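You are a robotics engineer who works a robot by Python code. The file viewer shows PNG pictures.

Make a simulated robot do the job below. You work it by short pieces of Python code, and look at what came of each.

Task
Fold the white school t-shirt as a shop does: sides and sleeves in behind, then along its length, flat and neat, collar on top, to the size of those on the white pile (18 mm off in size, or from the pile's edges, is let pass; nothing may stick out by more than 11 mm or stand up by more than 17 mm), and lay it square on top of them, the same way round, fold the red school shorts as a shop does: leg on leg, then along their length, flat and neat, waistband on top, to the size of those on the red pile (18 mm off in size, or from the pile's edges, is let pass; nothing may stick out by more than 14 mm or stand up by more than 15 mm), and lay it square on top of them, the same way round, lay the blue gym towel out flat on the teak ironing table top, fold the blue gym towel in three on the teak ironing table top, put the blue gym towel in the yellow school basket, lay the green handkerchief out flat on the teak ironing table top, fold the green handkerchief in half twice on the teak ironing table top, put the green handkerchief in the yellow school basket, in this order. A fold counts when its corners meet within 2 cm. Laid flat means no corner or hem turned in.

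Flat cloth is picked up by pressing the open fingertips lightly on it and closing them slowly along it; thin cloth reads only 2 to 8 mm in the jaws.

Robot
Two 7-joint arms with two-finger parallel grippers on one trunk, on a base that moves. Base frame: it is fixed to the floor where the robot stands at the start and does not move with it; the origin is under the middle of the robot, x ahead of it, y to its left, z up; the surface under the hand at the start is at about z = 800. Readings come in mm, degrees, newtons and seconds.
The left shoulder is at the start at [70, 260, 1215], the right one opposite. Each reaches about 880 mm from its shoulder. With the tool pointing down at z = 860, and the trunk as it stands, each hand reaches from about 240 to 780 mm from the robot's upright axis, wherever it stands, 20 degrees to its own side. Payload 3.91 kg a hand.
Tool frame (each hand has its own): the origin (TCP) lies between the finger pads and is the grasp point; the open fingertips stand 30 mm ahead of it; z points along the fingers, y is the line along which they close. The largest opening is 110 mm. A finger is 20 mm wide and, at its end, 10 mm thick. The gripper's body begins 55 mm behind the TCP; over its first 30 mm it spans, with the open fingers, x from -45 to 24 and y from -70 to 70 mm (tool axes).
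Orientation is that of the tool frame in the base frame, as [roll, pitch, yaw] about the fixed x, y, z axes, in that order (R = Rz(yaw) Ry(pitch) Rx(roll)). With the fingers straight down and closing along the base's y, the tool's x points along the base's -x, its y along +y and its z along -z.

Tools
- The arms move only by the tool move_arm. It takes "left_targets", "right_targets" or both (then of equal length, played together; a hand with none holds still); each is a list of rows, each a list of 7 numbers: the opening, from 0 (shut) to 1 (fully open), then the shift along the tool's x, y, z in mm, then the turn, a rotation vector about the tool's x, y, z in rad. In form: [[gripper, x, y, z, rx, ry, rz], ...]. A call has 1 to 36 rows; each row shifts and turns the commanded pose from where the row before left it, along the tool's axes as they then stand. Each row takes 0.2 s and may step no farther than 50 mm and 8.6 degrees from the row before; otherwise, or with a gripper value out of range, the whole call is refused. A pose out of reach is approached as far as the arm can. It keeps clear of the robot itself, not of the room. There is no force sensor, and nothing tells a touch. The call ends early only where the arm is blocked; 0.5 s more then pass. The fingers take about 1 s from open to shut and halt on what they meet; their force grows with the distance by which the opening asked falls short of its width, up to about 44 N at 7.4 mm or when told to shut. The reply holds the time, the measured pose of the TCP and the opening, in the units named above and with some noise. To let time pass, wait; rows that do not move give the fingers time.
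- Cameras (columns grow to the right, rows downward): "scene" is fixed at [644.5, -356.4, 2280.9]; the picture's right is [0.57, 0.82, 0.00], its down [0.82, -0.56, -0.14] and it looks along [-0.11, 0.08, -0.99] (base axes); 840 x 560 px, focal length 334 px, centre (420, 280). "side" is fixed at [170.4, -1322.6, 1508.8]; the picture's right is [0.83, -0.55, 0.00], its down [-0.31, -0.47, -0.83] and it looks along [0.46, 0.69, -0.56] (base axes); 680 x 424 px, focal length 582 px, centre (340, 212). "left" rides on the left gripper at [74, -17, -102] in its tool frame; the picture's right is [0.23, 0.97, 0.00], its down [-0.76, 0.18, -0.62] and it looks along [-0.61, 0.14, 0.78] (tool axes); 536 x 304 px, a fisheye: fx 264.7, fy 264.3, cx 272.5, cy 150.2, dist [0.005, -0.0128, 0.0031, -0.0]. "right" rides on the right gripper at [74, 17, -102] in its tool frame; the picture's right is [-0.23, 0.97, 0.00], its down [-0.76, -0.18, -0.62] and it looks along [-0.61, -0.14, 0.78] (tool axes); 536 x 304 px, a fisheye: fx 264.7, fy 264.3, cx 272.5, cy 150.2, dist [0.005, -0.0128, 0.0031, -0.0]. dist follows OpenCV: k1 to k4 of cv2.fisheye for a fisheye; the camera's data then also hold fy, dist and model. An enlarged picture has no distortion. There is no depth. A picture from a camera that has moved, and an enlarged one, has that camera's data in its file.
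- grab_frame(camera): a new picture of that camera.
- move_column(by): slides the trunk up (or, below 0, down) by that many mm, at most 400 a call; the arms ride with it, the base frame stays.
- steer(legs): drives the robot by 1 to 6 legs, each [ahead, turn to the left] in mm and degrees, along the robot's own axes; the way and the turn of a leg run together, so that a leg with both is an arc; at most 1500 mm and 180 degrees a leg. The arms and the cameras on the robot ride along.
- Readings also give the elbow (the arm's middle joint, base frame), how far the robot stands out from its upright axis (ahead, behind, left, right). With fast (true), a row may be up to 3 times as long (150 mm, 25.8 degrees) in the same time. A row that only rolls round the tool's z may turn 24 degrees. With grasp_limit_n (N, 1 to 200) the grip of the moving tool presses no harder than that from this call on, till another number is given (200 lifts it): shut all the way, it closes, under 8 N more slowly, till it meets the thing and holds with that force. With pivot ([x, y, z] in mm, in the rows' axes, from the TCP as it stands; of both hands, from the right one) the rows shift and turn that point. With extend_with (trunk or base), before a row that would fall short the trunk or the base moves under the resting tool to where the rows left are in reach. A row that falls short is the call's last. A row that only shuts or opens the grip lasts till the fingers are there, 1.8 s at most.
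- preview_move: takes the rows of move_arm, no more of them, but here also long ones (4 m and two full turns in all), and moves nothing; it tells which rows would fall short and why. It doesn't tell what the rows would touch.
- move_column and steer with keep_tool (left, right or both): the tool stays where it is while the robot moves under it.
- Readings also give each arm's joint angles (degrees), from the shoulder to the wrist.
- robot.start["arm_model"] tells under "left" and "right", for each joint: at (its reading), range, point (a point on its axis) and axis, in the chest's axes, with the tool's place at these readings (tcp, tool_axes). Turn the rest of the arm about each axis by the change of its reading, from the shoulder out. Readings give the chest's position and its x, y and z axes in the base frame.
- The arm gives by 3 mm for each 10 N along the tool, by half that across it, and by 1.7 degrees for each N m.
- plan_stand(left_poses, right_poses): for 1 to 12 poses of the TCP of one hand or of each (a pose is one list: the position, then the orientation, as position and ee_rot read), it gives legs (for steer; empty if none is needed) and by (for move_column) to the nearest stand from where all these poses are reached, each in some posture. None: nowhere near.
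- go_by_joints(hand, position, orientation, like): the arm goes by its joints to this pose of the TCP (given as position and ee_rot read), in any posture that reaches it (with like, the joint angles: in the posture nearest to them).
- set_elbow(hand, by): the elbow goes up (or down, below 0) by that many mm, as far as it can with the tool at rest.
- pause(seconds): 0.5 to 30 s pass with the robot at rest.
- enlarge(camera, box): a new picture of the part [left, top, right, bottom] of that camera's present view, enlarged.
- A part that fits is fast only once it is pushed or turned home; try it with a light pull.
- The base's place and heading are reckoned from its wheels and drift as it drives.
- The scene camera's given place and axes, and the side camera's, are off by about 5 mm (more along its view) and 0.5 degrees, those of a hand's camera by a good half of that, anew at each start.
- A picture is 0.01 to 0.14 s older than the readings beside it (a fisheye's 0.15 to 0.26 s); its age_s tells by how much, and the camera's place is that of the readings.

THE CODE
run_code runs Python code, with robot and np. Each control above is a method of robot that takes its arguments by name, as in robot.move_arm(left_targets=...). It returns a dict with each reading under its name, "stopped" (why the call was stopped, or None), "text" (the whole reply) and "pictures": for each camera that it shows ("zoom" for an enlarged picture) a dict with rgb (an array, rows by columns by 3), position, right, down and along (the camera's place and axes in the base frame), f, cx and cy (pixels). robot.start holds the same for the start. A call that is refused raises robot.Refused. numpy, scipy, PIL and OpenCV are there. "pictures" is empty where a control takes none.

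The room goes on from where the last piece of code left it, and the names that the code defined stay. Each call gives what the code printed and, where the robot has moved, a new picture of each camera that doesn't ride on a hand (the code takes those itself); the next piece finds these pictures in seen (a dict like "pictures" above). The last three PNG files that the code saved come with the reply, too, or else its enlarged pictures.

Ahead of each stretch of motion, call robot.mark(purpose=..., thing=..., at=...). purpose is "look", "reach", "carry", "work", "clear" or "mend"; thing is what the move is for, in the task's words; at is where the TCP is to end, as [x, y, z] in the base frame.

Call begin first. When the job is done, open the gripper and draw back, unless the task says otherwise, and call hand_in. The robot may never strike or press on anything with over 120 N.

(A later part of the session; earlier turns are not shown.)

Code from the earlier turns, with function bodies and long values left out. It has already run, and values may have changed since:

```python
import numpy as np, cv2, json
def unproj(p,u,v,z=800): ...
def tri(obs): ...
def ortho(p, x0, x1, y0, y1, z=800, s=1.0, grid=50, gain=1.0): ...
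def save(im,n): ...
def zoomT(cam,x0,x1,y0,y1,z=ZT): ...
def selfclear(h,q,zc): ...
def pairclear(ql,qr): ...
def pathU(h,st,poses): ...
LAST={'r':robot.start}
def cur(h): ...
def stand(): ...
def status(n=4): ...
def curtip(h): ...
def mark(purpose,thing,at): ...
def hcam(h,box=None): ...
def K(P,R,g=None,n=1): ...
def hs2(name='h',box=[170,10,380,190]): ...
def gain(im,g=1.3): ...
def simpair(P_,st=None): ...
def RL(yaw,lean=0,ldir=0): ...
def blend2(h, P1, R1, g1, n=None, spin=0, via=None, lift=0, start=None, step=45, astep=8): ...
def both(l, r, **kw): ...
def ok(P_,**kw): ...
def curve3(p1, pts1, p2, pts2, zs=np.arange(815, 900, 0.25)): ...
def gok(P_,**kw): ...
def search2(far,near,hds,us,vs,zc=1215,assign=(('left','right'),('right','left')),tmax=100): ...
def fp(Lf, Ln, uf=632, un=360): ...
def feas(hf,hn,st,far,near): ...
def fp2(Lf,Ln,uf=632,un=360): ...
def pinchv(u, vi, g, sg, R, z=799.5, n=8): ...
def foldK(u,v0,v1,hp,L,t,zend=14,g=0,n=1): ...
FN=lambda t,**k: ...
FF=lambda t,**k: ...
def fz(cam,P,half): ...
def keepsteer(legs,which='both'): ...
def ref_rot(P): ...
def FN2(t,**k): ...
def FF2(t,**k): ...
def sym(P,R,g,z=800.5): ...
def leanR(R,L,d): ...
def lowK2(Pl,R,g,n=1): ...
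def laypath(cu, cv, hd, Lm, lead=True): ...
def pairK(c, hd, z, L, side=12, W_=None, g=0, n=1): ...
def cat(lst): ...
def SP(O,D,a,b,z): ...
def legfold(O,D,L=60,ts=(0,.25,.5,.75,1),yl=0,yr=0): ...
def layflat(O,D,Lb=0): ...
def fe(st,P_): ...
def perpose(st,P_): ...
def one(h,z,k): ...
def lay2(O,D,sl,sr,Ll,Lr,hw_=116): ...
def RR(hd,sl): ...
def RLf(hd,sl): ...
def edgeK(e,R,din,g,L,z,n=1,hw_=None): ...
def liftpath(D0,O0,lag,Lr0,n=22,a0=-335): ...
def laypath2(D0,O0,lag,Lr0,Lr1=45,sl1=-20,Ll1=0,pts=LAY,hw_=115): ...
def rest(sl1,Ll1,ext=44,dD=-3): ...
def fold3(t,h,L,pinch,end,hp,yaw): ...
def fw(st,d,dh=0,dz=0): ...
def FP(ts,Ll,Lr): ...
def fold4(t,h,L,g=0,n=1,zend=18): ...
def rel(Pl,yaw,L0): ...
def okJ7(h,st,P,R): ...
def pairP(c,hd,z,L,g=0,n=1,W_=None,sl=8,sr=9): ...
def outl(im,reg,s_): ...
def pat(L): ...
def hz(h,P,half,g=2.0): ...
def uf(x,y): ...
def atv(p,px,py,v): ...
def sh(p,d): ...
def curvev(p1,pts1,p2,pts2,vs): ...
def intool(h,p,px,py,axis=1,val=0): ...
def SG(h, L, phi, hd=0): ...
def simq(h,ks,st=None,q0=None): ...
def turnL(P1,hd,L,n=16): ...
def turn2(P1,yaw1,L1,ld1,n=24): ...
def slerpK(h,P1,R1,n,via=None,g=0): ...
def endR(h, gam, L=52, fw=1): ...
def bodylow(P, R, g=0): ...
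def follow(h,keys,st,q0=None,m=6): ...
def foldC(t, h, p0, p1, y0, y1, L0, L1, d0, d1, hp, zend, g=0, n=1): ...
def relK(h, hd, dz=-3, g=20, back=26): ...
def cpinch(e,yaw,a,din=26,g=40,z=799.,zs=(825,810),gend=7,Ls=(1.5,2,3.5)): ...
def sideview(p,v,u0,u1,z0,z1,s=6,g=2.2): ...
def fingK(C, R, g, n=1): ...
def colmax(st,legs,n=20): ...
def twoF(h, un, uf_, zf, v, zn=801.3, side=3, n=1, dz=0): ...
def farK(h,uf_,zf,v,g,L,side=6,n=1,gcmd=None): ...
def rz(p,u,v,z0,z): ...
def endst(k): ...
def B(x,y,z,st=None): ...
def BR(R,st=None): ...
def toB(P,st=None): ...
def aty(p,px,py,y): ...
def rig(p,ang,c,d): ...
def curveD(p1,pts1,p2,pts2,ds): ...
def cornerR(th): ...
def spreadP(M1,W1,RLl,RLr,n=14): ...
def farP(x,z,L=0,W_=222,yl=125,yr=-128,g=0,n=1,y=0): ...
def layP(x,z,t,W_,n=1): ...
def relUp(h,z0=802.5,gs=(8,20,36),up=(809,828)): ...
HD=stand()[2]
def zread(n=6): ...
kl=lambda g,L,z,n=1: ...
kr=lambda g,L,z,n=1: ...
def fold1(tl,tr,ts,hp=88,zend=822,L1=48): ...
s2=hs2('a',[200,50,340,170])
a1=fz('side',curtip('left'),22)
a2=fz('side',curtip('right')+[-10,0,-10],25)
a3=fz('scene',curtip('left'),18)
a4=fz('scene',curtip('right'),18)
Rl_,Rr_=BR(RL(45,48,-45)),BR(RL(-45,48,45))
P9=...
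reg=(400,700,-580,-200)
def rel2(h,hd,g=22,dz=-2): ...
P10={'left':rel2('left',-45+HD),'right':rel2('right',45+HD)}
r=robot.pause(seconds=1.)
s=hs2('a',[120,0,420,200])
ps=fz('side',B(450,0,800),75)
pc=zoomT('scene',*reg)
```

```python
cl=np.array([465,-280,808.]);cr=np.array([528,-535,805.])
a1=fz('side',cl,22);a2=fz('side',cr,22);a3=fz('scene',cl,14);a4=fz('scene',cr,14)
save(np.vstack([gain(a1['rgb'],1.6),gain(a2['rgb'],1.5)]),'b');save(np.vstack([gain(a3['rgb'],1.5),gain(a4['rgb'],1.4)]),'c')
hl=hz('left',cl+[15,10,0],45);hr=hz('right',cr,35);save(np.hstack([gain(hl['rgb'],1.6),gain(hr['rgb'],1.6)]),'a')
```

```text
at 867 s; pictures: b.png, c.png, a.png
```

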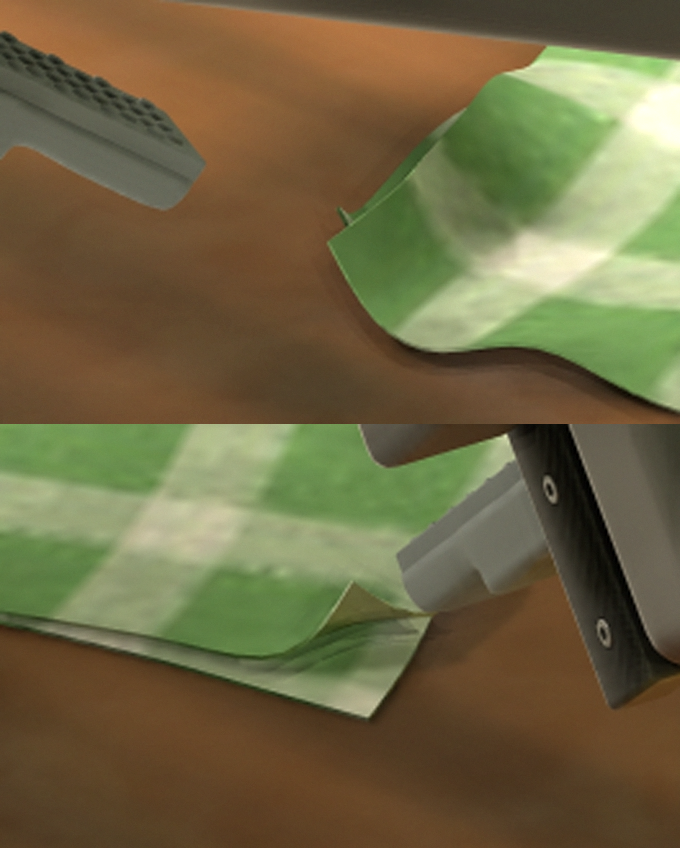

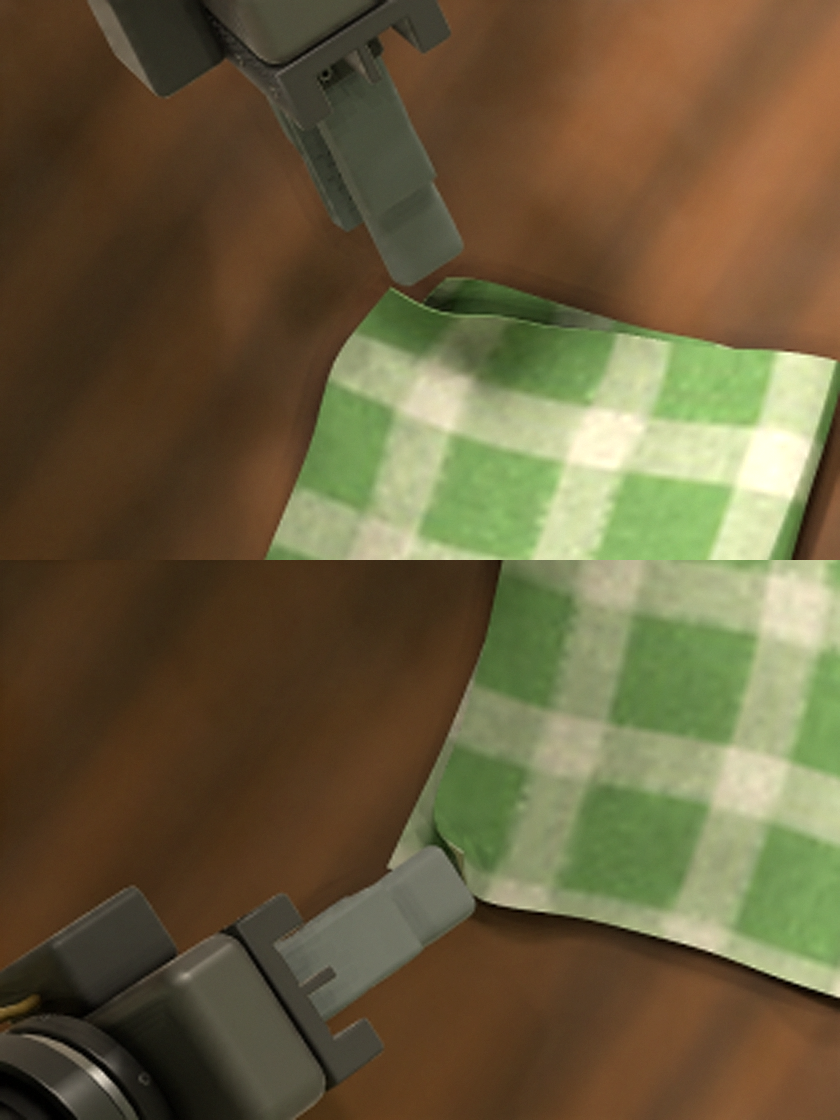

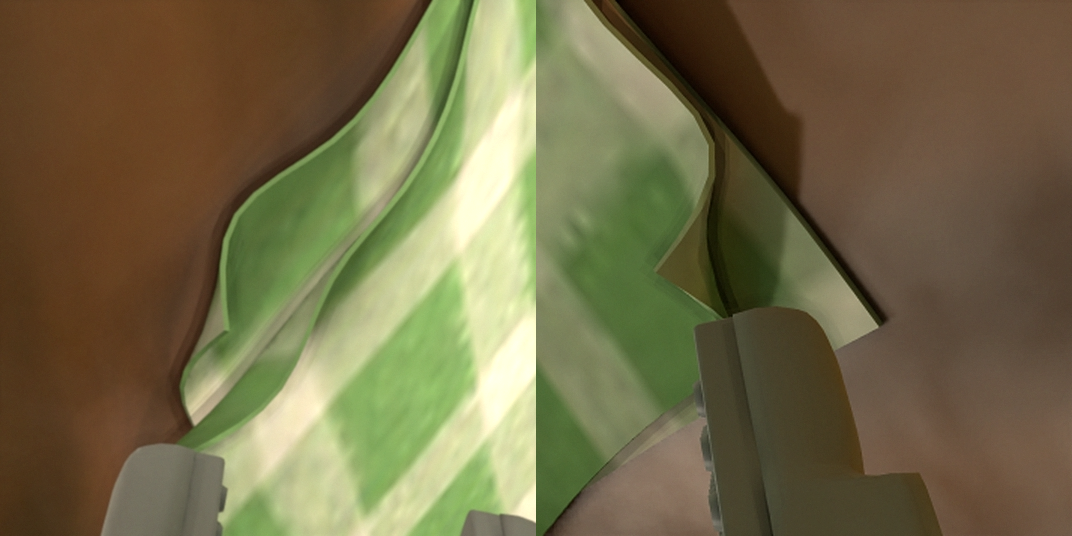

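```python
A_,e=tri([(a1,329,243),(a3,392,289)]);print('top left',A_.round(1),toB(A_).round(),e)
C_,e=tri([(a1,340,208),(a3,425,300)]);print('bot left',C_.round(1),toB(C_).round(),e)
C2,e=tri([(hl,227,332),(a3,425,300)]);print('bot left hand',C2.round(1),e)
B_,e=tri([(a2,353,581-424),(a4,462,849-560)]);print('top right',B_.round(1),toB(B_).round(),e)
B2,e=tri([(a2,353,581-424),(hr,655-536,270)]);print('top right hand',B2.round(1),e)
D_,e=tri([(a2,370,717-424),(a4,388,867-560)]);print('bot right',D_.round(1),toB(D_).round(),e,unproj(hr,884-536,323,801).round(1))
print('left pair',np.linalg.norm((A_-C_)[:2]),np.linalg.norm(A_-C_),'right pair',np.linalg.norm((B_-D_)[:2]),np.linalg.norm(B_-D_))
print(curve3(a3,[(420,303),(450,314),(500,318),(560,326),(620,335),(680,343),(740,348)],a1,[(329,243),(380,205),(412,175),(440,140),(470,105),(497,75),(530,65),(548,45)],np.arange(798,830,.25)))
print('crease L',unproj(s['left'],398,72,811).round(),unproj(s['left'],385,70,801).round(),'crease R',unproj(s['right'],708-536,57,806).round())
```

```text
top left [ 456.3 -285.8  810.4] [392. 126. 810.] [0.08567662129228458, 0.0856766212921238]
bot left [ 464.4 -282.3  811.7] [401. 126. 812.] [1.8302051040726828, 1.8302051040728762]
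bot left hand [ 470.3 -278.5  802.4] [5.648776612819859, 5.648776612819852]
top right [ 535.8 -529.2  809.3] [ 376. -130.  809.] [0.5785171410206826, 0.5785171410206746]
top right hand [ 535.7 -529.   811.8] [2.3273169982469106, 2.3273169982470976]
bot right [ 521.9 -544.1  798.2] [ 358. -139.  798.] [0.1144418657536509, 0.11444186575343311] [ 521.1 -540.1  801. ]
left pair 8.775942212137908 8.878126052874618 right pair 20.40620011328462 23.238066010257416
[[ 465.  -285.   811.2    0.4]
 [ 473.6 -282.9  811.5    0.2]
 [ 485.8 -275.6  809.2    0.3]
 [ 500.9 -267.9  808.5    0.4]
 [ 516.2 -260.   805.5    0.3]
 [ 531.5 -251.4  800.5    0. ]
 [ 546.4 -242.5  798.    45.5]]
crease L [ 576. -229.  811.] [ 581. -231.  801.] crease R [ 650. -504.  806.]
at 867 s; pictures: none, as the robot has not moved
```

```python
print(robot.start['arm_model']['right']['range'])
ST0=stand()
def B0(x,y,z): return B(x,y,z,ST0)
def f2K(which,t,lam,Lf,yaw,g=0,p=None,hp=112,z0=803,z1=812):
    p0,p1=p or (((411,107),(376,-118)) if which=='n' else ((510,107),(478,-127)))
    th=np.pi*t;c=(1-np.cos(th))/2;P=np.array(p0)+(np.array(p1)-np.array(p0))*c;z=z0+(z1-z0)*c+hp*np.sin(th)
    R=leanR(RL(yaw-5,lam,-5 if which=='n' else 175),Lf,85)
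    return K(B0(*P,z),BR(R,ST0),g)
res=[]
for near,far in(('right','left'),('left','right')):
  for dth in(0,-15,15):
    for tz in(1294,1220):
      for yn,yf in((180,0),):
        for ln,lf in((10,8),):
          for Le in(0,30):
            ts=np.linspace(0,1,7);st=np.array([ST0[0],ST0[1],ST0[2]+dth,tz])
            P_={near:[f2K('n',t,ln,Le*t,yn) for t in ts],far:[f2K('f',t,lf,Le*t*(far=='right'),yf) for t in ts]}
            print(near,dth,tz,Le,fe(st,P_))
```

```text
[[-66.0, 170.0], [-23.0, 147.0], [-147.0, 147.0], [2.0, 144.0], [-84.0, 84.0], [-115.0, 115.0], [-172.0, 172.0]]
right 0 1294 0 [3, 0]
right 0 1294 30 [3, 0]
right 0 1220 0 [3, 0]
right 0 1220 30 [3, 0]
right -15 1294 0 [0, 3]
right -15 1294 30 [0, 3]
right -15 1220 0 [0, 3]
right -15 1220 30 [0, 3]
right 15 1294 0 [3, 0]
right 15 1294 30 [3, 0]
right 15 1220 0 [0, 0]
right 15 1220 30 [0, 0]
left 0 1294 0 [3, 0]
left 0 1294 30 [0, 0]
left 0 1220 0 [3, 0]
left 0 1220 30 [0, 0]
left -15 1294 0 [3, 0]
left -15 1294 30 [0, 0]
left -15 1220 0 [3, 0]
left -15 1220 30 [0, 0]
left 15 1294 0 [0, 3]
left 15 1294 30 [0, 3]
left 15 1220 0 [0, 3]
left 15 1220 30 [0, 3]
at 867 s; pictures: none, as the robot has not moved
```

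```python
def pair2(c,ax,t,lam=(10,10),Le=35,W_=100,hp=112,half=116,g=0,z0=803,z1=812,yawoff=(90,-90)):
    # fold from c+half*e to c-half*e, e at base heading ax; left hand on the left of e
    e=np.array([np.cos(np.radians(ax)),np.sin(np.radians(ax))]);n_=np.array([-e[1],e[0]]);th=np.pi*t;cc=(1-np.cos(th))/2;out={}
    for h,s_,l,yo in(('left',1,lam[0],yawoff[0]),('right',-1,lam[1],yawoff[1])):
        P=np.array(c)+e*half*np.cos(th)+n_*s_*W_/2;R=leanR(RL(ax+yo,l,ax-90*s_),Le*t,ax)
        out[h]=K(B0(*P,z0+(z1-z0)*cc+hp*np.sin(th)),BR(R,ST0),g)
    return out
ts=np.linspace(0,1,7)
for ax in(0,30,50,65,83):
    for c in((444,-8),(490,-8)):
        o=[]
        for dth,tz in((0,1294),(0,1220),(15,1220)):
            for Le in(0,35):
                o.append(fe(np.array([ST0[0],ST0[1],ST0[2]+dth,tz]),cat([pair2(c,ax,t,Le=Le) for t in ts])))
        print(ax,c,o)
print('single right',[[len(pathU('right',np.array([*ST0[:3],tz]),[f2K('n',t,0,45*t,yw,p=((440,107),(405,-120)))[:2] for t in ts])) for yw in(0,180)] for tz in(1294,1220)])
for lam in(0,5,10): print(lam,[[len(pathU(h,np.array([*ST0[:3],1250]),[f2K(w,t,lam,0,0)[:2]])) for t in(0,.5,1)] for h in('left','right') for w in 'nf'])
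```

```text
0 (444, -8) [41, [0, 0], 41, [0, 0], 41, [0, 0]]
0 (490, -8) [41, -50, 41, [0, 0], [0, 3], [0, 0]]
30 (444, -8) [41, [0, 3], 41, [0, 3], 41, [0, 0]]
30 (490, -8) [41, [0, 3], 41, [0, 3], 41, [0, 0]]
50 (444, -8) [37, [0, 3], 41, [0, 3], 41, [0, 3]]
50 (490, -8) [[3, 0], [0, 0], 27, [0, 3], 41, [0, 3]]
65 (444, -8) [[3, 0], [0, 0], 36, [0, 3], [0, 3], [0, 3]]
65 (490, -8) [[3, 0], [0, 0], [3, 0], [0, 0], [0, 3], [0, 3]]
83 (444, -8) [[3, 0], [0, 0], [3, 0], [0, 0], [0, 3], [0, 3]]
83 (490, -8) [[3, 0], [0, 0], [3, 0], [0, 0], [0, 3], [0, 3]]
single right [[3, 3], [3, 3]]
0 [[3, 3, 3], [3, 3, 3], [3, 3, 3], [3, 3, 3]]
5 [[3, 3, 3], [3, 3, 0], [3, 3, 3], [0, 3, 3]]
10 [[3, 3, 3], [3, 3, 0], [3, 3, 3], [0, 3, 3]]
at 867 s; pictures: none, as the robot has not moved
```

```python
import itertools,time
t0=time.time()
for near,far in(('right','left'),('left','right')):
  for dth,tz in((0,1294),(0,1220),(-8,1220),(8,1220)):
    st=np.array([ST0[0],ST0[1],ST0[2]+dth,tz]);o=[]
    for ln,lf in((12,0),(12,3),(18,0)):
        row=[]
        for t in(0,.25,.5,.75,1):
            P_={near:[f2K('n',t,ln,30*t*(near=='right'),180)],far:[f2K('f',t,lf+(8*t if far=='right' else 8*(1-t)),30*t*(far=='right'),0)]}
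            row.append(fe(st,P_))
        o.append(row)
    print(near,dth,tz,o)
print(time.time()-t0)
```

```text
right 0 1294 [[38, 36, 34, 32, [3, 0]], [38, 42, 40, 37, [3, 0]], [50, 47, 45, 42, [3, 0]]]
right 0 1220 [[39, 36, 34, 32, 29], [45, 42, 40, 37, [3, 0]], [50, 47, 45, 43, 39]]
right -8 1220 [[[0, 3], 36, 34, 32, 28], [[0, 3], 42, 40, 38, 34], [[0, 3], 47, 45, 43, 39]]
right 8 1220 [[33, 36, 34, [0, 0], [3, 0]], [31, 42, 39, [0, 0], [3, 0]], [48, 47, 45, [0, 0], [3, 0]]]
left 0 1294 [[22, 29, 34, 39, 43], [[3, 0], 35, 40, 45, 49], [32, 40, 45, 50, 54]]
left 0 1220 [[3, 29, 34, 39, 43], [6, 35, 40, 45, 49], [17, 40, 45, 50, [0, 3]]]
left -8 1220 [[[3, 0], 26, 34, 39, 43], [[3, 0], 32, 40, 45, 49], [[3, 0], 39, 45, 50, 54]]
left 8 1220 [[24, 29, 34, [0, 3], [0, 3]], [30, 35, 39, [0, 3], [0, 3]], [36, 40, 45, [0, 3], [0, 3]]]
6.559072256088257
at 867 s; pictures: none, as the robot has not moved
```

```python
def R0(yaw,L=0,d=0): return BR(RL(yaw,L,d),ST0)
def ironK(g,L,z,n=1,P=(391.6,-119),a=35): return lowK2(B0(*P,z+10*np.sin(np.radians(L))),R0(a-90,max(L,.01),a+180),g,n)
aN=-70;eN=B0(399,128,0)[:2]
def nearK(g,L,z,n=1,din=26): return edgeK(eN,R0(aN+270),din,g,L,z,n,aN+HD)
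kI=ironK(0,3,822);kN=nearK(42,1,826)
P11=both(dict(P1=endst(kN)[0],R1=kN[1],g1=42,spin=1,lift=15,astep=11),dict(P1=endst(kI)[0],R1=kI[1],g1=0,lift=12,astep=11))
print(len(P11['left']),ok(P11),simpair(P11))
qL=simq('left',P11['left']+[nearK(42,1,800)]);qR=simq('right',P11['right']+[ironK(0,3,800)]);print(qL[::4],qL[-1]);print(qR[-1])
# the fold itself
def foldT(t,pn=((408,104),(374,-116)),pf=((510,107),(478,-127)),hp=112,z0=805,z1=814,Lr=30):
    th=np.pi*t;c=(1-np.cos(th))/2;z=z0+(z1-z0)*c+hp*np.sin(th)
    Pn=np.array(pn[0])+(np.array(pn[1])-np.array(pn[0]))*c;Pf=np.array(pf[0])+(np.array(pf[1])-np.array(pf[0]))*c
    lv=np.array([np.interp(t,[0,.5,1],[14,19,14]),np.interp(t,[0,.5,1],[-18,-2,3])])
    Rn=R0(np.interp(t,[0,1],[200,153]),np.linalg.norm(lv),np.degrees(np.arctan2(lv[1],lv[0])))
    Rf_=BR(leanR(RL(-2-5*t,5*t,175),Lr*t,85),ST0)
    return {'left':K(B0(*Pn,z),Rn,0),'right':K(B0(*Pf,z),Rf_,0)}
PF=cat([foldT(t) for t in np.linspace(0,1,13)])
kF=K(B0(510,115,830),R0(-2),42)
pre=blend2('right',endst(kF)[0],kF[1],42,start=endst(ironK(22,0,815)),lift=30)
ql=simq('left',PF['left'],q0=np.radians(qL[-1][1]));qr=simq('right',pre+PF['right'],q0=np.radians(qR[-1][1]))
for a,b in zip(ql,qr[len(pre):]): print(a,b,round(pairclear(np.radians(a[1]),np.radians(b[1]))))
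```

```text
17 (False, 'left hand would fall short: row 30, 31, 32, 33, 34 (row 30: joint 5, 7 at its end (1 is at the shoulder); short by 1.0 mm and 4.0 degrees; another posture of the arm reaches the last pose; with extend_with the robot looks for a place from which the rows are in reach)') [259, 255, 252, 248, 238, 223, 207, 191, 176, 161, 147, 135, 123, 113, 109, 110, 114]
[(True, [55, 50, -117, 128, 15, -45, -23]), (True, [71, 42, -121, 130, -17, -51, 50]), (True, [81, 29, -124, 127, -41, -43, 117]), (True, [84, 21, -122, 120, -53, -31, 165]), (False, [54, 25, -77, 99, -84, -29, 172])] (False, [51, 23, -77, 97, -84, -33, 172])
(True, [89, 5, -136, 107, -46, -11, 63])
(True, [33, 28, -56, 114, -80, -50, 166]) (True, [58, -23, -54, 26, -76, -54, -56]) 15
(False, [40, 28, -62, 117, -84, -49, 172]) (True, [62, -19, -65, 36, -84, -41, -41]) 16
(False, [45, 28, -67, 119, -84, -47, 172]) (True, [70, -13, -82, 53, -83, -20, -24]) 19
(False, [51, 25, -72, 119, -84, -45, 172]) (True, [72, -7, -82, 65, -84, -17, -18]) 16
(False, [57, 21, -77, 117, -84, -43, 172]) (True, [73, -1, -82, 75, -84, -15, -14]) 7
(False, [63, 16, -83, 113, -84, -40, 172]) (True, [73, 6, -80, 84, -84, -14, -12]) 6
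(False, [68, 8, -88, 107, -84, -36, 172]) (True, [72, 12, -78, 90, -84, -13, -12]) 2
(False, [72, 0, -92, 100, -84, -32, 172]) (True, [70, 18, -76, 95, -82, -12, -14]) -6
(False, [74, -7, -96, 94, -84, -29, 172]) (True, [67, 24, -75, 98, -80, -12, -17]) -4
(False, [74, -14, -99, 88, -84, -27, 172]) (True, [64, 28, -74, 99, -76, -11, -22]) 4
(False, [73, -19, -103, 84, -84, -27, 172]) (True, [60, 32, -73, 98, -72, -10, -28]) 18
(False, [71, -22, -106, 81, -84, -28, 172]) (True, [56, 34, -73, 95, -67, -9, -35]) 30
(False, [68, -23, -107, 78, -84, -31, 168]) (True, [53, 35, -73, 91, -63, -7, -41]) 39
at 867 s; pictures: scene, side
```

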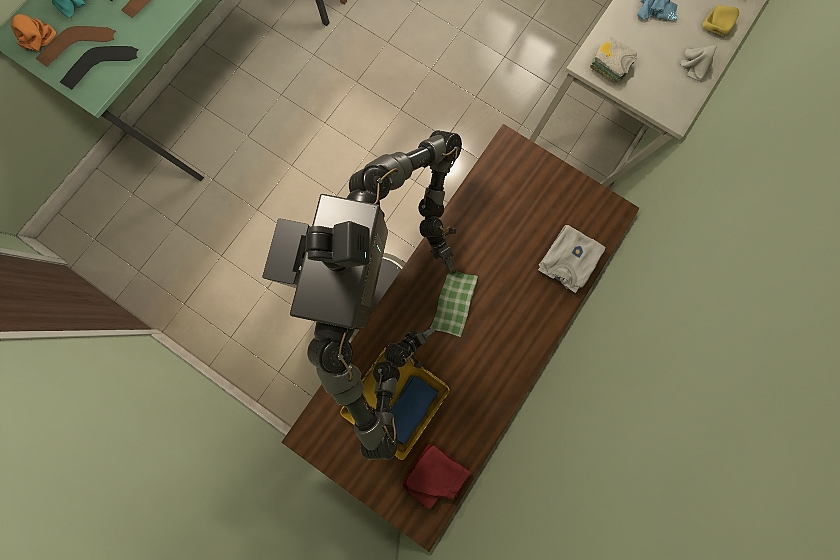

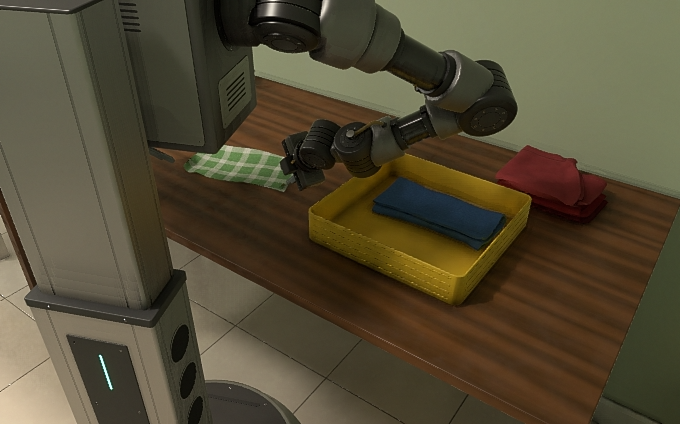

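```python
P11=both(dict(P1=endst(kN)[0],R1=kN[1],g1=42,spin=-1,lift=15,astep=11),dict(P1=endst(kI)[0],R1=kI[1],g1=0,lift=12,astep=11))
print(len(P11['left']),ok(P11),simpair(P11))
qL=simq('left',P11['left']+[nearK(42,1,800)]);print(qL[::4],qL[-1])
ql=simq('left',PF['left'],q0=np.radians(qL[-1][1]))
for a,b in zip(ql,qr[len(pre):]): print(a,b,round(pairclear(np.radians(a[1]),np.radians(b[1]))))
```

```text
22 (True, 'every row is in reach') [251, 241, 232, 224, 217, 211, 207, 204, 202, 201, 186, 167, 150, 136, 124, 115, 111, 109, 111, 115, 103, 92]
[(True, [55, 50, -118, 128, 17, -45, -43]), (True, [68, 44, -123, 129, -5, -51, -54]), (True, [81, 33, -129, 129, -26, -49, -61]), (True, [88, 23, -132, 126, -37, -40, -80]), (True, [91, 15, -135, 120, -41, -29, -109]), (True, [93, 8, -138, 114, -42, -17, -143])] (True, [90, 6, -140, 109, -41, -15, -154])
(True, [85, 18, -140, 117, -20, -38, -172]) (True, [58, -23, -54, 26, -76, -54, -56]) 15
(True, [90, 14, -140, 122, -28, -39, -165]) (True, [62, -19, -65, 36, -84, -41, -41]) 30
(True, [95, 8, -139, 125, -35, -39, -157]) (True, [70, -13, -82, 53, -83, -20, -24]) 31
(True, [100, 1, -137, 126, -42, -36, -149]) (True, [72, -7, -82, 65, -84, -17, -18]) 27
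(True, [103, -6, -135, 126, -47, -32, -143]) (True, [73, -1, -82, 75, -84, -15, -14]) 33
(True, [106, -13, -132, 124, -51, -27, -140]) (True, [73, 6, -80, 84, -84, -14, -12]) 39
(True, [108, -20, -130, 120, -54, -21, -139]) (True, [72, 12, -78, 90, -84, -13, -12]) 45
(True, [107, -23, -128, 115, -55, -17, -144]) (True, [70, 18, -76, 95, -82, -12, -14]) 45
(True, [100, -23, -122, 109, -64, -16, -151]) (True, [67, 24, -75, 98, -80, -12, -17]) 46
(True, [91, -23, -117, 101, -73, -18, -160]) (True, [64, 28, -74, 99, -76, -11, -22]) 41
(True, [81, -23, -111, 93, -81, -22, -171]) (True, [60, 32, -73, 98, -72, -10, -28]) 45
(False, [79, -23, -114, 93, -80, -25, -172]) (True, [56, 34, -73, 95, -67, -9, -35]) 54
(False, [77, -23, -117, 94, -78, -27, -172]) (True, [53, 35, -73, 91, -63, -7, -41]) 75
at 867 s; pictures: scene, side
```

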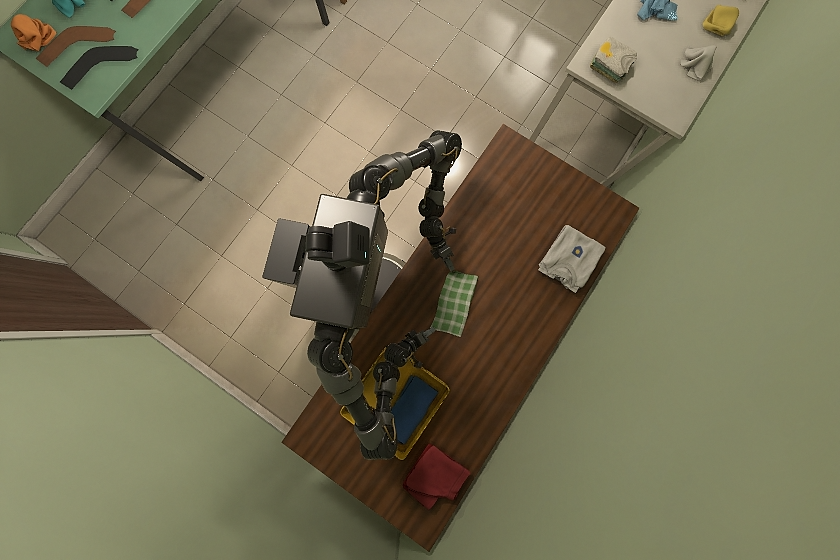

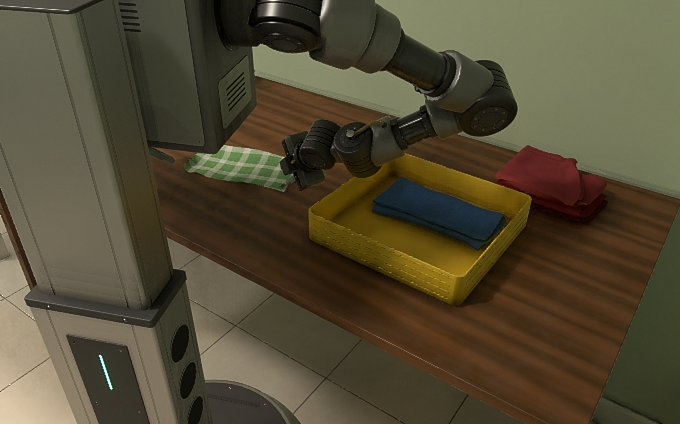

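```python
def fold2K(t,pl,pr_,hp=112,z0=806,z1=818,l0=(22,22),L1=48):
    th=np.pi*t;c=(1-np.cos(th))/2;z=z0+(z1-z0)*c+hp*np.sin(th);out={}
    for h,p,s_,l_ in(('left',pl,1,l0[0]),('right',pr_,-1,l0[1])):
        P=np.array(p[0],float)+(np.array(p[1],float)-p[0])*c
        lv=np.array([L1*.707*max(0,2*t-1)**1.2,-s_*np.interp(t,[0,.4,.6,1],[l_,36,38,L1*.707])])
        out[h]=K(B0(*P,z),R0(s_*(135-90*t),np.linalg.norm(lv),np.degrees(np.arctan2(lv[1],lv[0]))),0)
    return out
for cx,tz in((480,1294),(492,1294),(492,1240)):
    st=np.array([*ST0[:3],tz]);d=cx-492
    seqL=[K(B0(625+d,63,800),R0(135),42),K(B0(610+d,48,800),R0(135),0),K(B0(606+d,48,812),R0(125,30,-90),0),K(B0(606+d,48,812),R0(125,30,-90),0),K(B0(606+d,48,812),R0(125,30,-90),0)]
    seqR=[K(B0(600+d,-150,840),R0(-135),42),K(B0(600+d,-150,840),R0(-135),42),K(B0(620+d,-100,830),R0(-135),42),K(B0(635+d,-62,800),R0(-135),42),K(B0(620+d,-47,800),R0(-135),0)]
    PF=cat([fold2K(t,((610+d,48),(367+d,50)),((620+d,-47),(373+d,-49))) for t in np.linspace(0.06,1,12)])
    ql=simq('left',seqL+PF['left'],st,np.radians([76,-8,-130,24,-58,28,90]));qr=simq('right',seqR+PF['right'],st,np.radians([79,-2,-126,40,-57,20,97]))
    print(cx,tz,[(a[0],b[0],round(pairclear(np.radians(a[1]),np.radians(b[1]))),round(min(min(selfclear('left',np.radians(a[1]),tz)),min(selfclear('right',np.radians(b[1]),tz))))) for a,b in zip(ql,qr)])
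    print(ql[0],qr[3],ql[-1],qr[-1])
```

```text
Traceback (most recent call last):
  File "code408", line 13, in <module>
    ql=simq('left',seqL+PF['left'],st,np.radians([76,-8,-130,24,-58,28,90]));qr=simq('right',seqR+PF['right'],st,np.radians([79,-2,-126,40,-57,20,97]))
  File "code295", line 2, in simq
    st=st or stand();q=np.radians(LAST['r'][h+'_joint angles']) if q0 is None else q0;out=[]
       ^^^^^^^^^^^^^
ValueError: The truth value of an array with more than one element is ambiguous. Use a.any() or a.all()
at 867 s; pictures: none, as the robot has not moved
```

```python
for cx,tz in((480,1294),(492,1294),(492,1240)):
    st=(*ST0[:3],tz);d=cx-492
    seqL=[K(B0(625+d,63,800),R0(135),42),K(B0(610+d,48,800),R0(135),0),K(B0(606+d,48,812),R0(125,30,-90),0),K(B0(606+d,48,812),R0(125,30,-90),0),K(B0(606+d,48,812),R0(125,30,-90),0)]
    seqR=[K(B0(600+d,-150,840),R0(-135),42),K(B0(600+d,-150,840),R0(-135),42),K(B0(620+d,-100,830),R0(-135),42),K(B0(635+d,-62,800),R0(-135),42),K(B0(620+d,-47,800),R0(-135),0)]
    PF=cat([fold2K(t,((610+d,48),(367+d,50)),((620+d,-47),(373+d,-49))) for t in np.linspace(0.06,1,12)])
    ql=simq('left',seqL+PF['left'],st,np.radians([76,-8,-130,24,-58,28,90]));qr=simq('right',seqR+PF['right'],st,np.radians([79,-2,-126,40,-57,20,97]))
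    print(cx,tz,[(int(a[0]),int(b[0]),round(pairclear(np.radians(a[1]),np.radians(b[1]))),round(min(min(selfclear('left',np.radians(a[1]),tz)),min(selfclear('right',np.radians(b[1]),tz))))) for a,b in zip(ql,qr)])
    print(ql[0],qr[3],ql[-1],qr[-1])
```

```text
480 1294 [(1, 1, 72, 81), (1, 1, 54, 81), (1, 1, 62, 80), (1, 1, 26, 80), (1, 1, 5, 80), (1, 1, 43, 93), (1, 1, 54, 120), (1, 1, 76, 146), (1, 1, 82, 160), (1, 1, 81, 169), (1, 1, 80, 178), (1, 1, 77, 174), (1, 1, 79, 164), (1, 1, 83, 148), (1, 1, 75, 125), (1, 1, 72, 94), (1, 1, 84, 56)]
(True, [75, -9, -115, 32, -65, 10, 91]) (True, [76, -12, -127, 29, -60, 21, 96]) (True, [29, 38, -98, 124, 26, -52, -57]) (True, [36, 37, -107, 123, 30, -52, -53])
492 1294 [(1, 1, 64, 80), (1, 1, 50, 85), (1, 1, 64, 77), (1, 1, 25, 77), (1, 1, 7, 77), (1, 1, 44, 100), (1, 1, 65, 121), (1, 1, 77, 144), (1, 1, 79, 164), (1, 1, 74, 175), (1, 1, 75, 179), (1, 1, 85, 173), (1, 1, 84, 166), (1, 1, 76, 149), (1, 1, 77, 123), (1, 1, 83, 90), (1, 1, 80, 56)]
(True, [75, -13, -126, 25, -61, 22, 93]) (True, [74, -17, -139, 18, -56, 34, 97]) (True, [35, 37, -104, 123, 26, -52, -51]) (True, [24, 38, -86, 122, 14, -51, -54])
492 1240 [(1, 1, 69, 82), (1, 1, 53, 85), (1, 1, 55, 76), (1, 1, 25, 76), (1, 1, 2, 76), (1, 1, 41, 98), (1, 1, 59, 122), (1, 1, 79, 143), (1, 1, 71, 165), (1, 1, 68, 173), (1, 1, 80, 175), (1, 1, 83, 172), (1, 1, 76, 168), (1, 1, 80, 145), (1, 1, 84, 121), (1, 1, 88, 89), (1, 1, 77, 56)]
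(True, [80, -7, -109, 36, -72, 8, 91]) (True, [83, -10, -124, 35, -64, 21, 97]) (True, [21, 38, -76, 132, 3, -60, -50]) (True, [34, 39, -93, 131, 13, -60, -46])
at 867 s; pictures: none, as the robot has not moved
```

```python
kI=ironK(0,3,818)
P12={'right':blend2('right',endst(kI)[0],kI[1],0,lift=12)+[ironK(0,3,805),ironK(0,3,801)]}
print(ok(P12))
mark('work','green handkerchief',P12['right'][-1][0])
gok(P12);status()
hr=hcam('right',[205,50,345,180]);a2=fz('side',cr,22);save(np.hstack([gain(hr['rgb'],1.4)[56:480],gain(a2['rgb'],1.5)]),'a')
```

```text
(True, 'every row is in reach')
left tcp [ 431.1 -262.6  865.3] err [0.6 0.3 0.6] rerr 0.2 gap 25.5 q [  52   50 -117  127   20  -42  -37] elb [ 188.   48. 1121.]
right tcp [ 544.6 -510.4  831.9] err [-2.2  1.7  0.4] rerr 0.3 gap 0.0 q [  83   10 -125  106  -58  -14   59] elb [ 657. -664. 1227.]
t 869.1 stand [ 136.1 -546.4   21.6 1294.2]
at 869 s; pictures: scene, side, a.png
```

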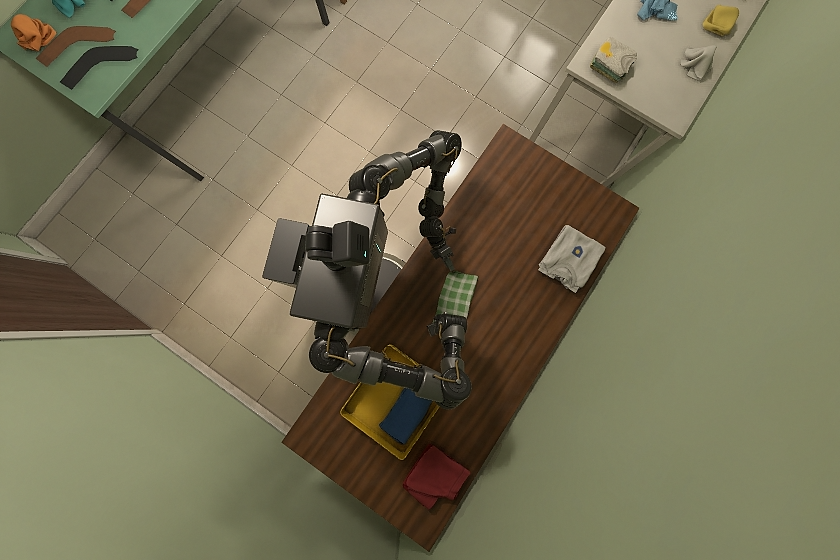

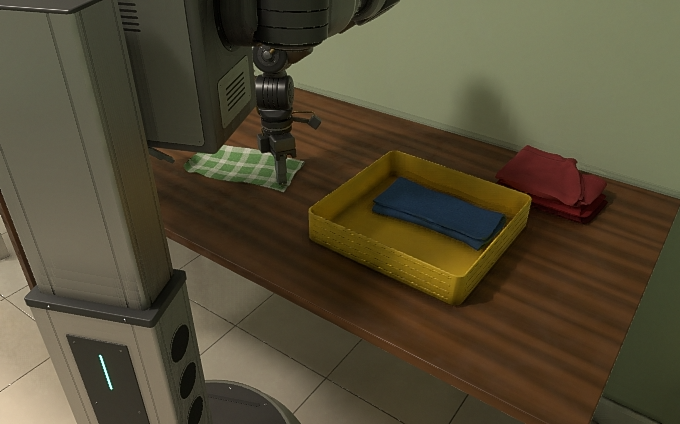

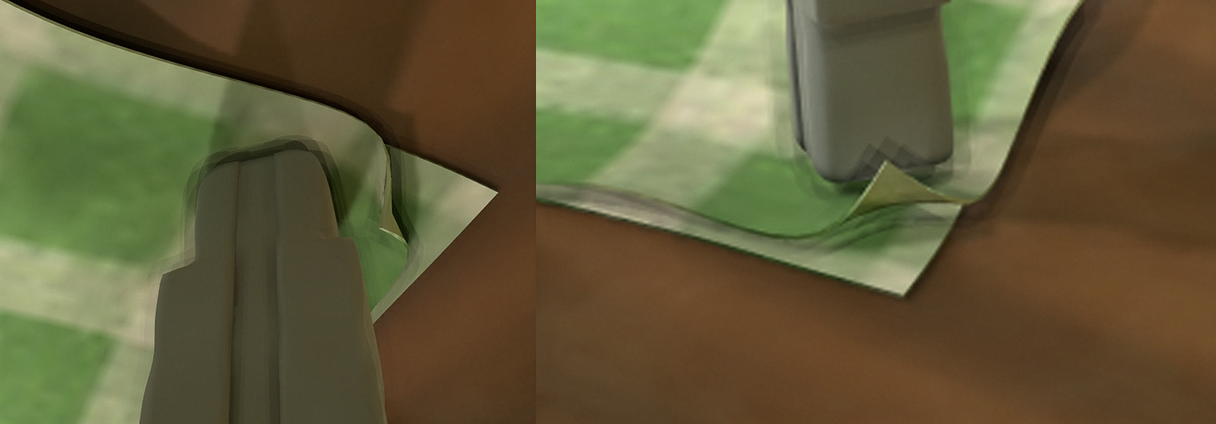

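```python
P13={'right':[ironK(0,3,799.8),ironK(10,3,799.8,2),ironK(19,2,799.8,2),ironK(19,0,799.3,2),ironK(19,0,799.3,3)]}
mark('work','green handkerchief',P13['right'][-1][0])
gok(P13);status()
hr=hcam('right',[205,50,345,180]);a2=fz('side',cr,22);save(np.hstack([gain(hr['rgb'],1.4)[56:480],gain(a2['rgb'],1.5)]),'a')
```

```text
left tcp [ 431.1 -262.6  865.3] err [0.6 0.2 0.6] rerr 0.2 gap 25.5 q [  52   50 -117  127   20  -42  -37] elb [ 188.   48. 1121.]
right tcp [ 540.3 -519.2  832.2] err [-0.3  2.1  2.9] rerr 0.5 gap 19.2 q [  82   12 -125  110  -57  -20   60] elb [ 661. -679. 1223.]
t 871.2 stand [ 135.9 -546.6   21.6 1294.1]
at 871 s; pictures: scene, side, a.png
```

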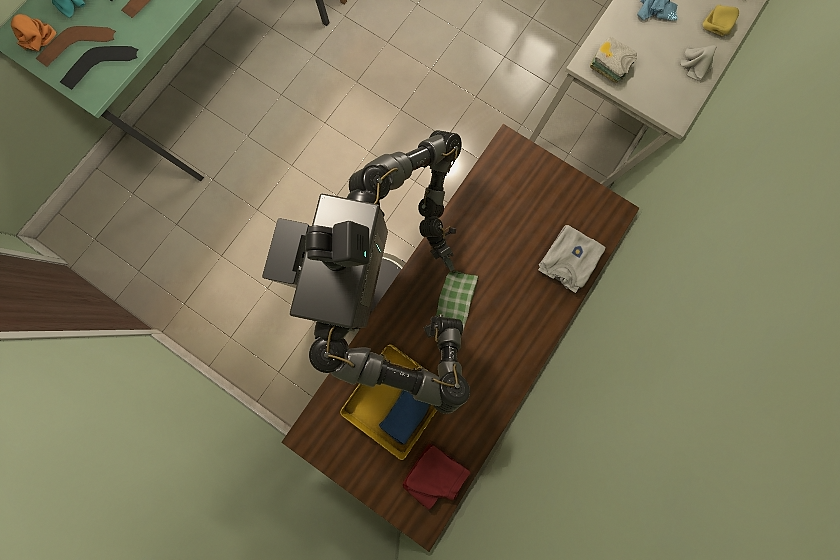

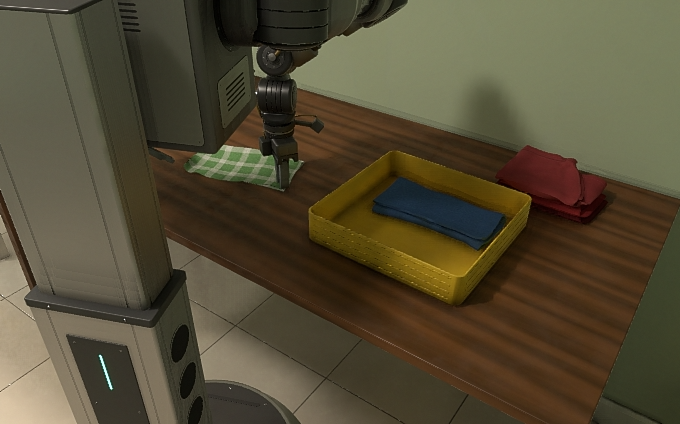

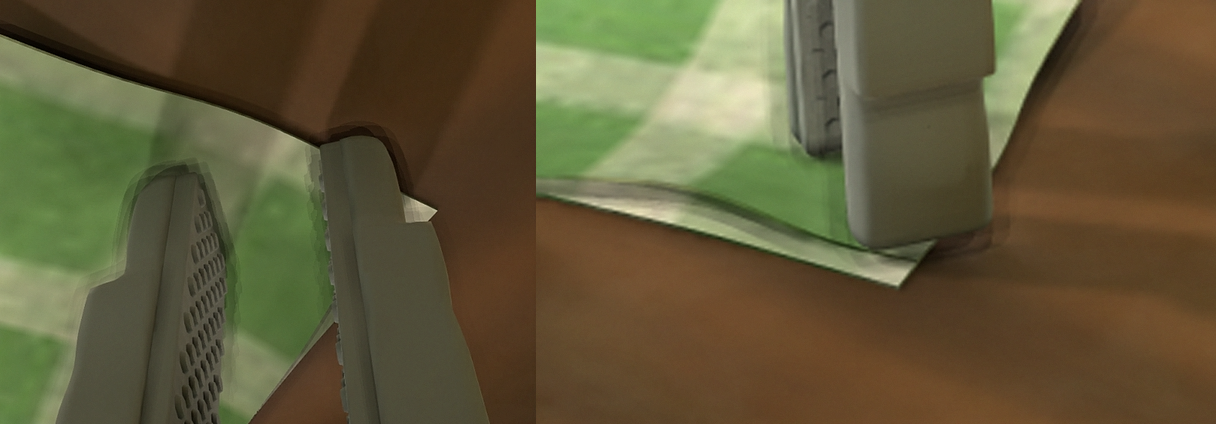

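```python
kU=ironK(19,0,815);kC=K(B0(444,-6,816),R0(-7.4),70)
r_=[kU]+blend2('right',endst(kC)[0],kC[1],70,start=endst(kU),lift=12,n=8)+[K(B0(444,-6,806),R0(-7.4),70),K(B0(444,-6,799.5),R0(-7.4),70,2)]
l_=blend2('left',B0(500,200,875),R0(100,18,-80),42,n=len(r_),via=B0(410,200,875))
P14={'left':l_,'right':r_};print(ok(P14),simpair(P14))
mark('reach','green handkerchief',r_[-1][0])
gok(P14);status()
a2=fz('side',cr,22);ps=fz('side',B0(450,0,800),75);save(np.vstack([gain(a2['rgb'],1.5),gain(ps['rgb'],1.3)]),'a')
```

```text
(True, 'every row is in reach') [196, 190, 181, 170, 158, 147, 134, 123, 116, 115, 114]
left tcp [ 522.9 -167.8  901.9] err [-1.3  1.2 -1.6] rerr 0.2 gap 41.8 q [  88   38 -118  104  -45   -3   72] elb [ 320.   34. 1270.]
right tcp [ 552.5 -387.7  830.7] err [-0.4  1.3  1.2] rerr 0.2 gap 70.0 q [  84   -6 -125   86  -55   -4   10] elb [ 618. -568. 1233.]
t 874.1 stand [ 136.5 -547.3   21.6 1293.2]
at 874 s; pictures: scene, side, a.png
```

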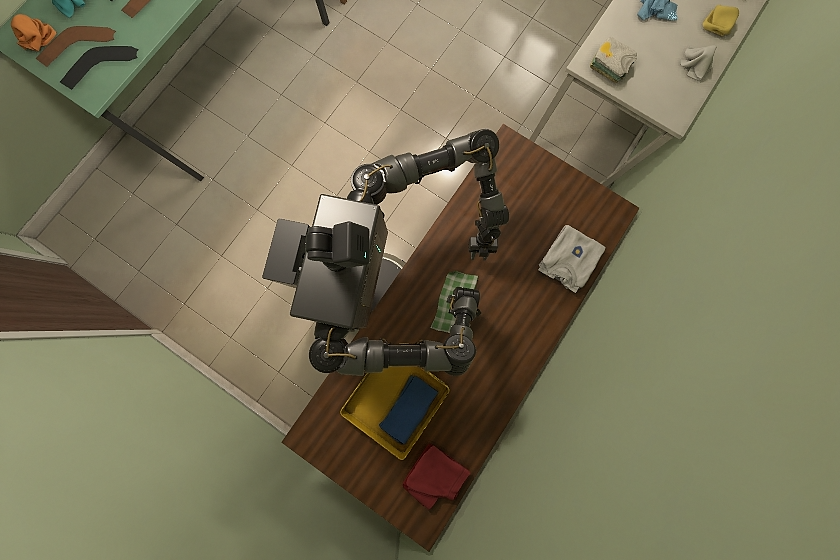

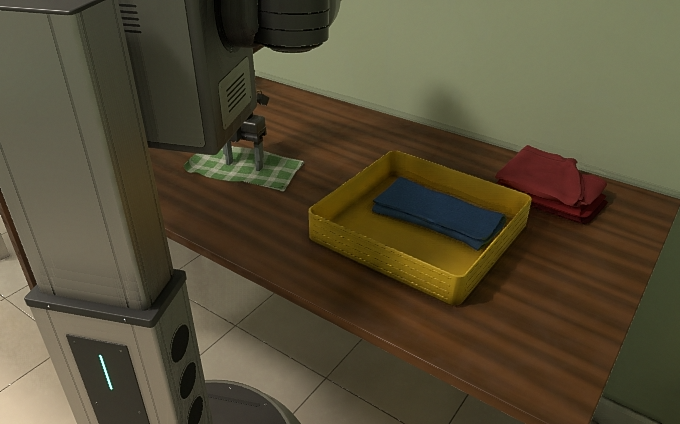

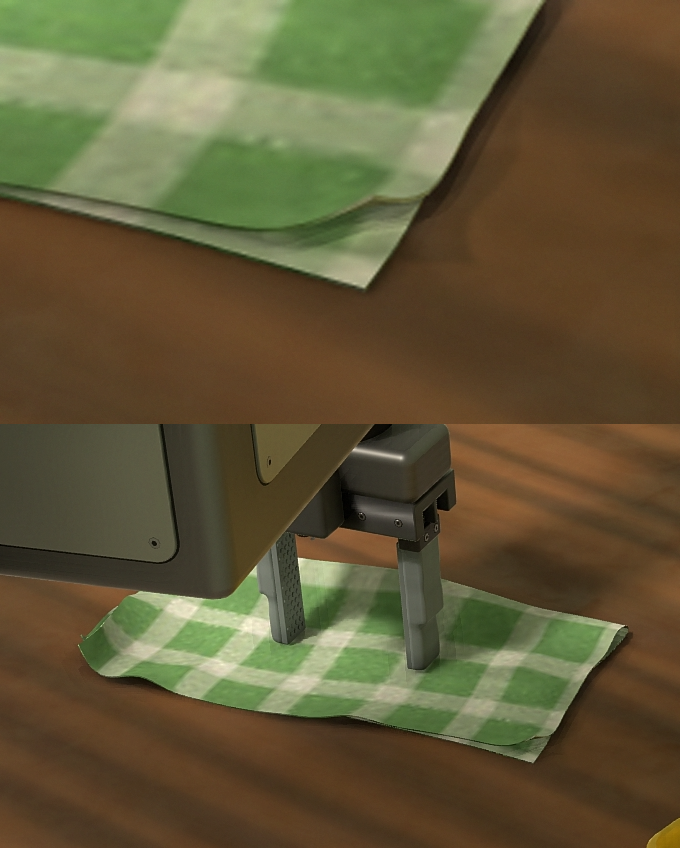

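```python
r_=[K(B0(444+36*t,-6+6*t,798.7),R0(-7.4-82.6*t),70) for t in np.linspace(0,1,13)[1:]]
P15={'right':r_};print(ok(P15),simpair({'left':[K(curtip('left'),cur('left')[1],42)]*len(r_),'right':r_}))
mark('work','green handkerchief',r_[-1][0])
gok(P15);status()
ps=fz('side',B0(490,0,800),80);save(gain(ps['rgb'],1.3),'b')
reg=(400,780,-560,-180);pc=zoomT('scene',*reg);save(ortho(pc,*reg,800,2.2,20,1.3),'c')
pl=hcam('left');save(gain(pl['rgb'],1.2),'a')
```

```text
(True, 'every row is in reach') [114, 114, 114, 114, 115, 116, 119, 123, 125, 125, 125, 125]
left tcp [ 522.4 -167.9  902.1] err [-1.8  1.1 -1.4] rerr 0.3 gap 41.8 q [  88   38 -118  104  -45   -3   72] elb [ 320.   34. 1270.]
right tcp [ 582.6 -368.3  831.5] err [-1.6  1.9  2.8] rerr 0.2 gap 69.9 q [  75   -3 -109   74  -69  -10   77] elb [ 618. -584. 1184.]
t 877.1 stand [ 135.7 -546.3   21.6 1292.7]
at 877 s; pictures: scene, side, b.png, c.png, a.png
```

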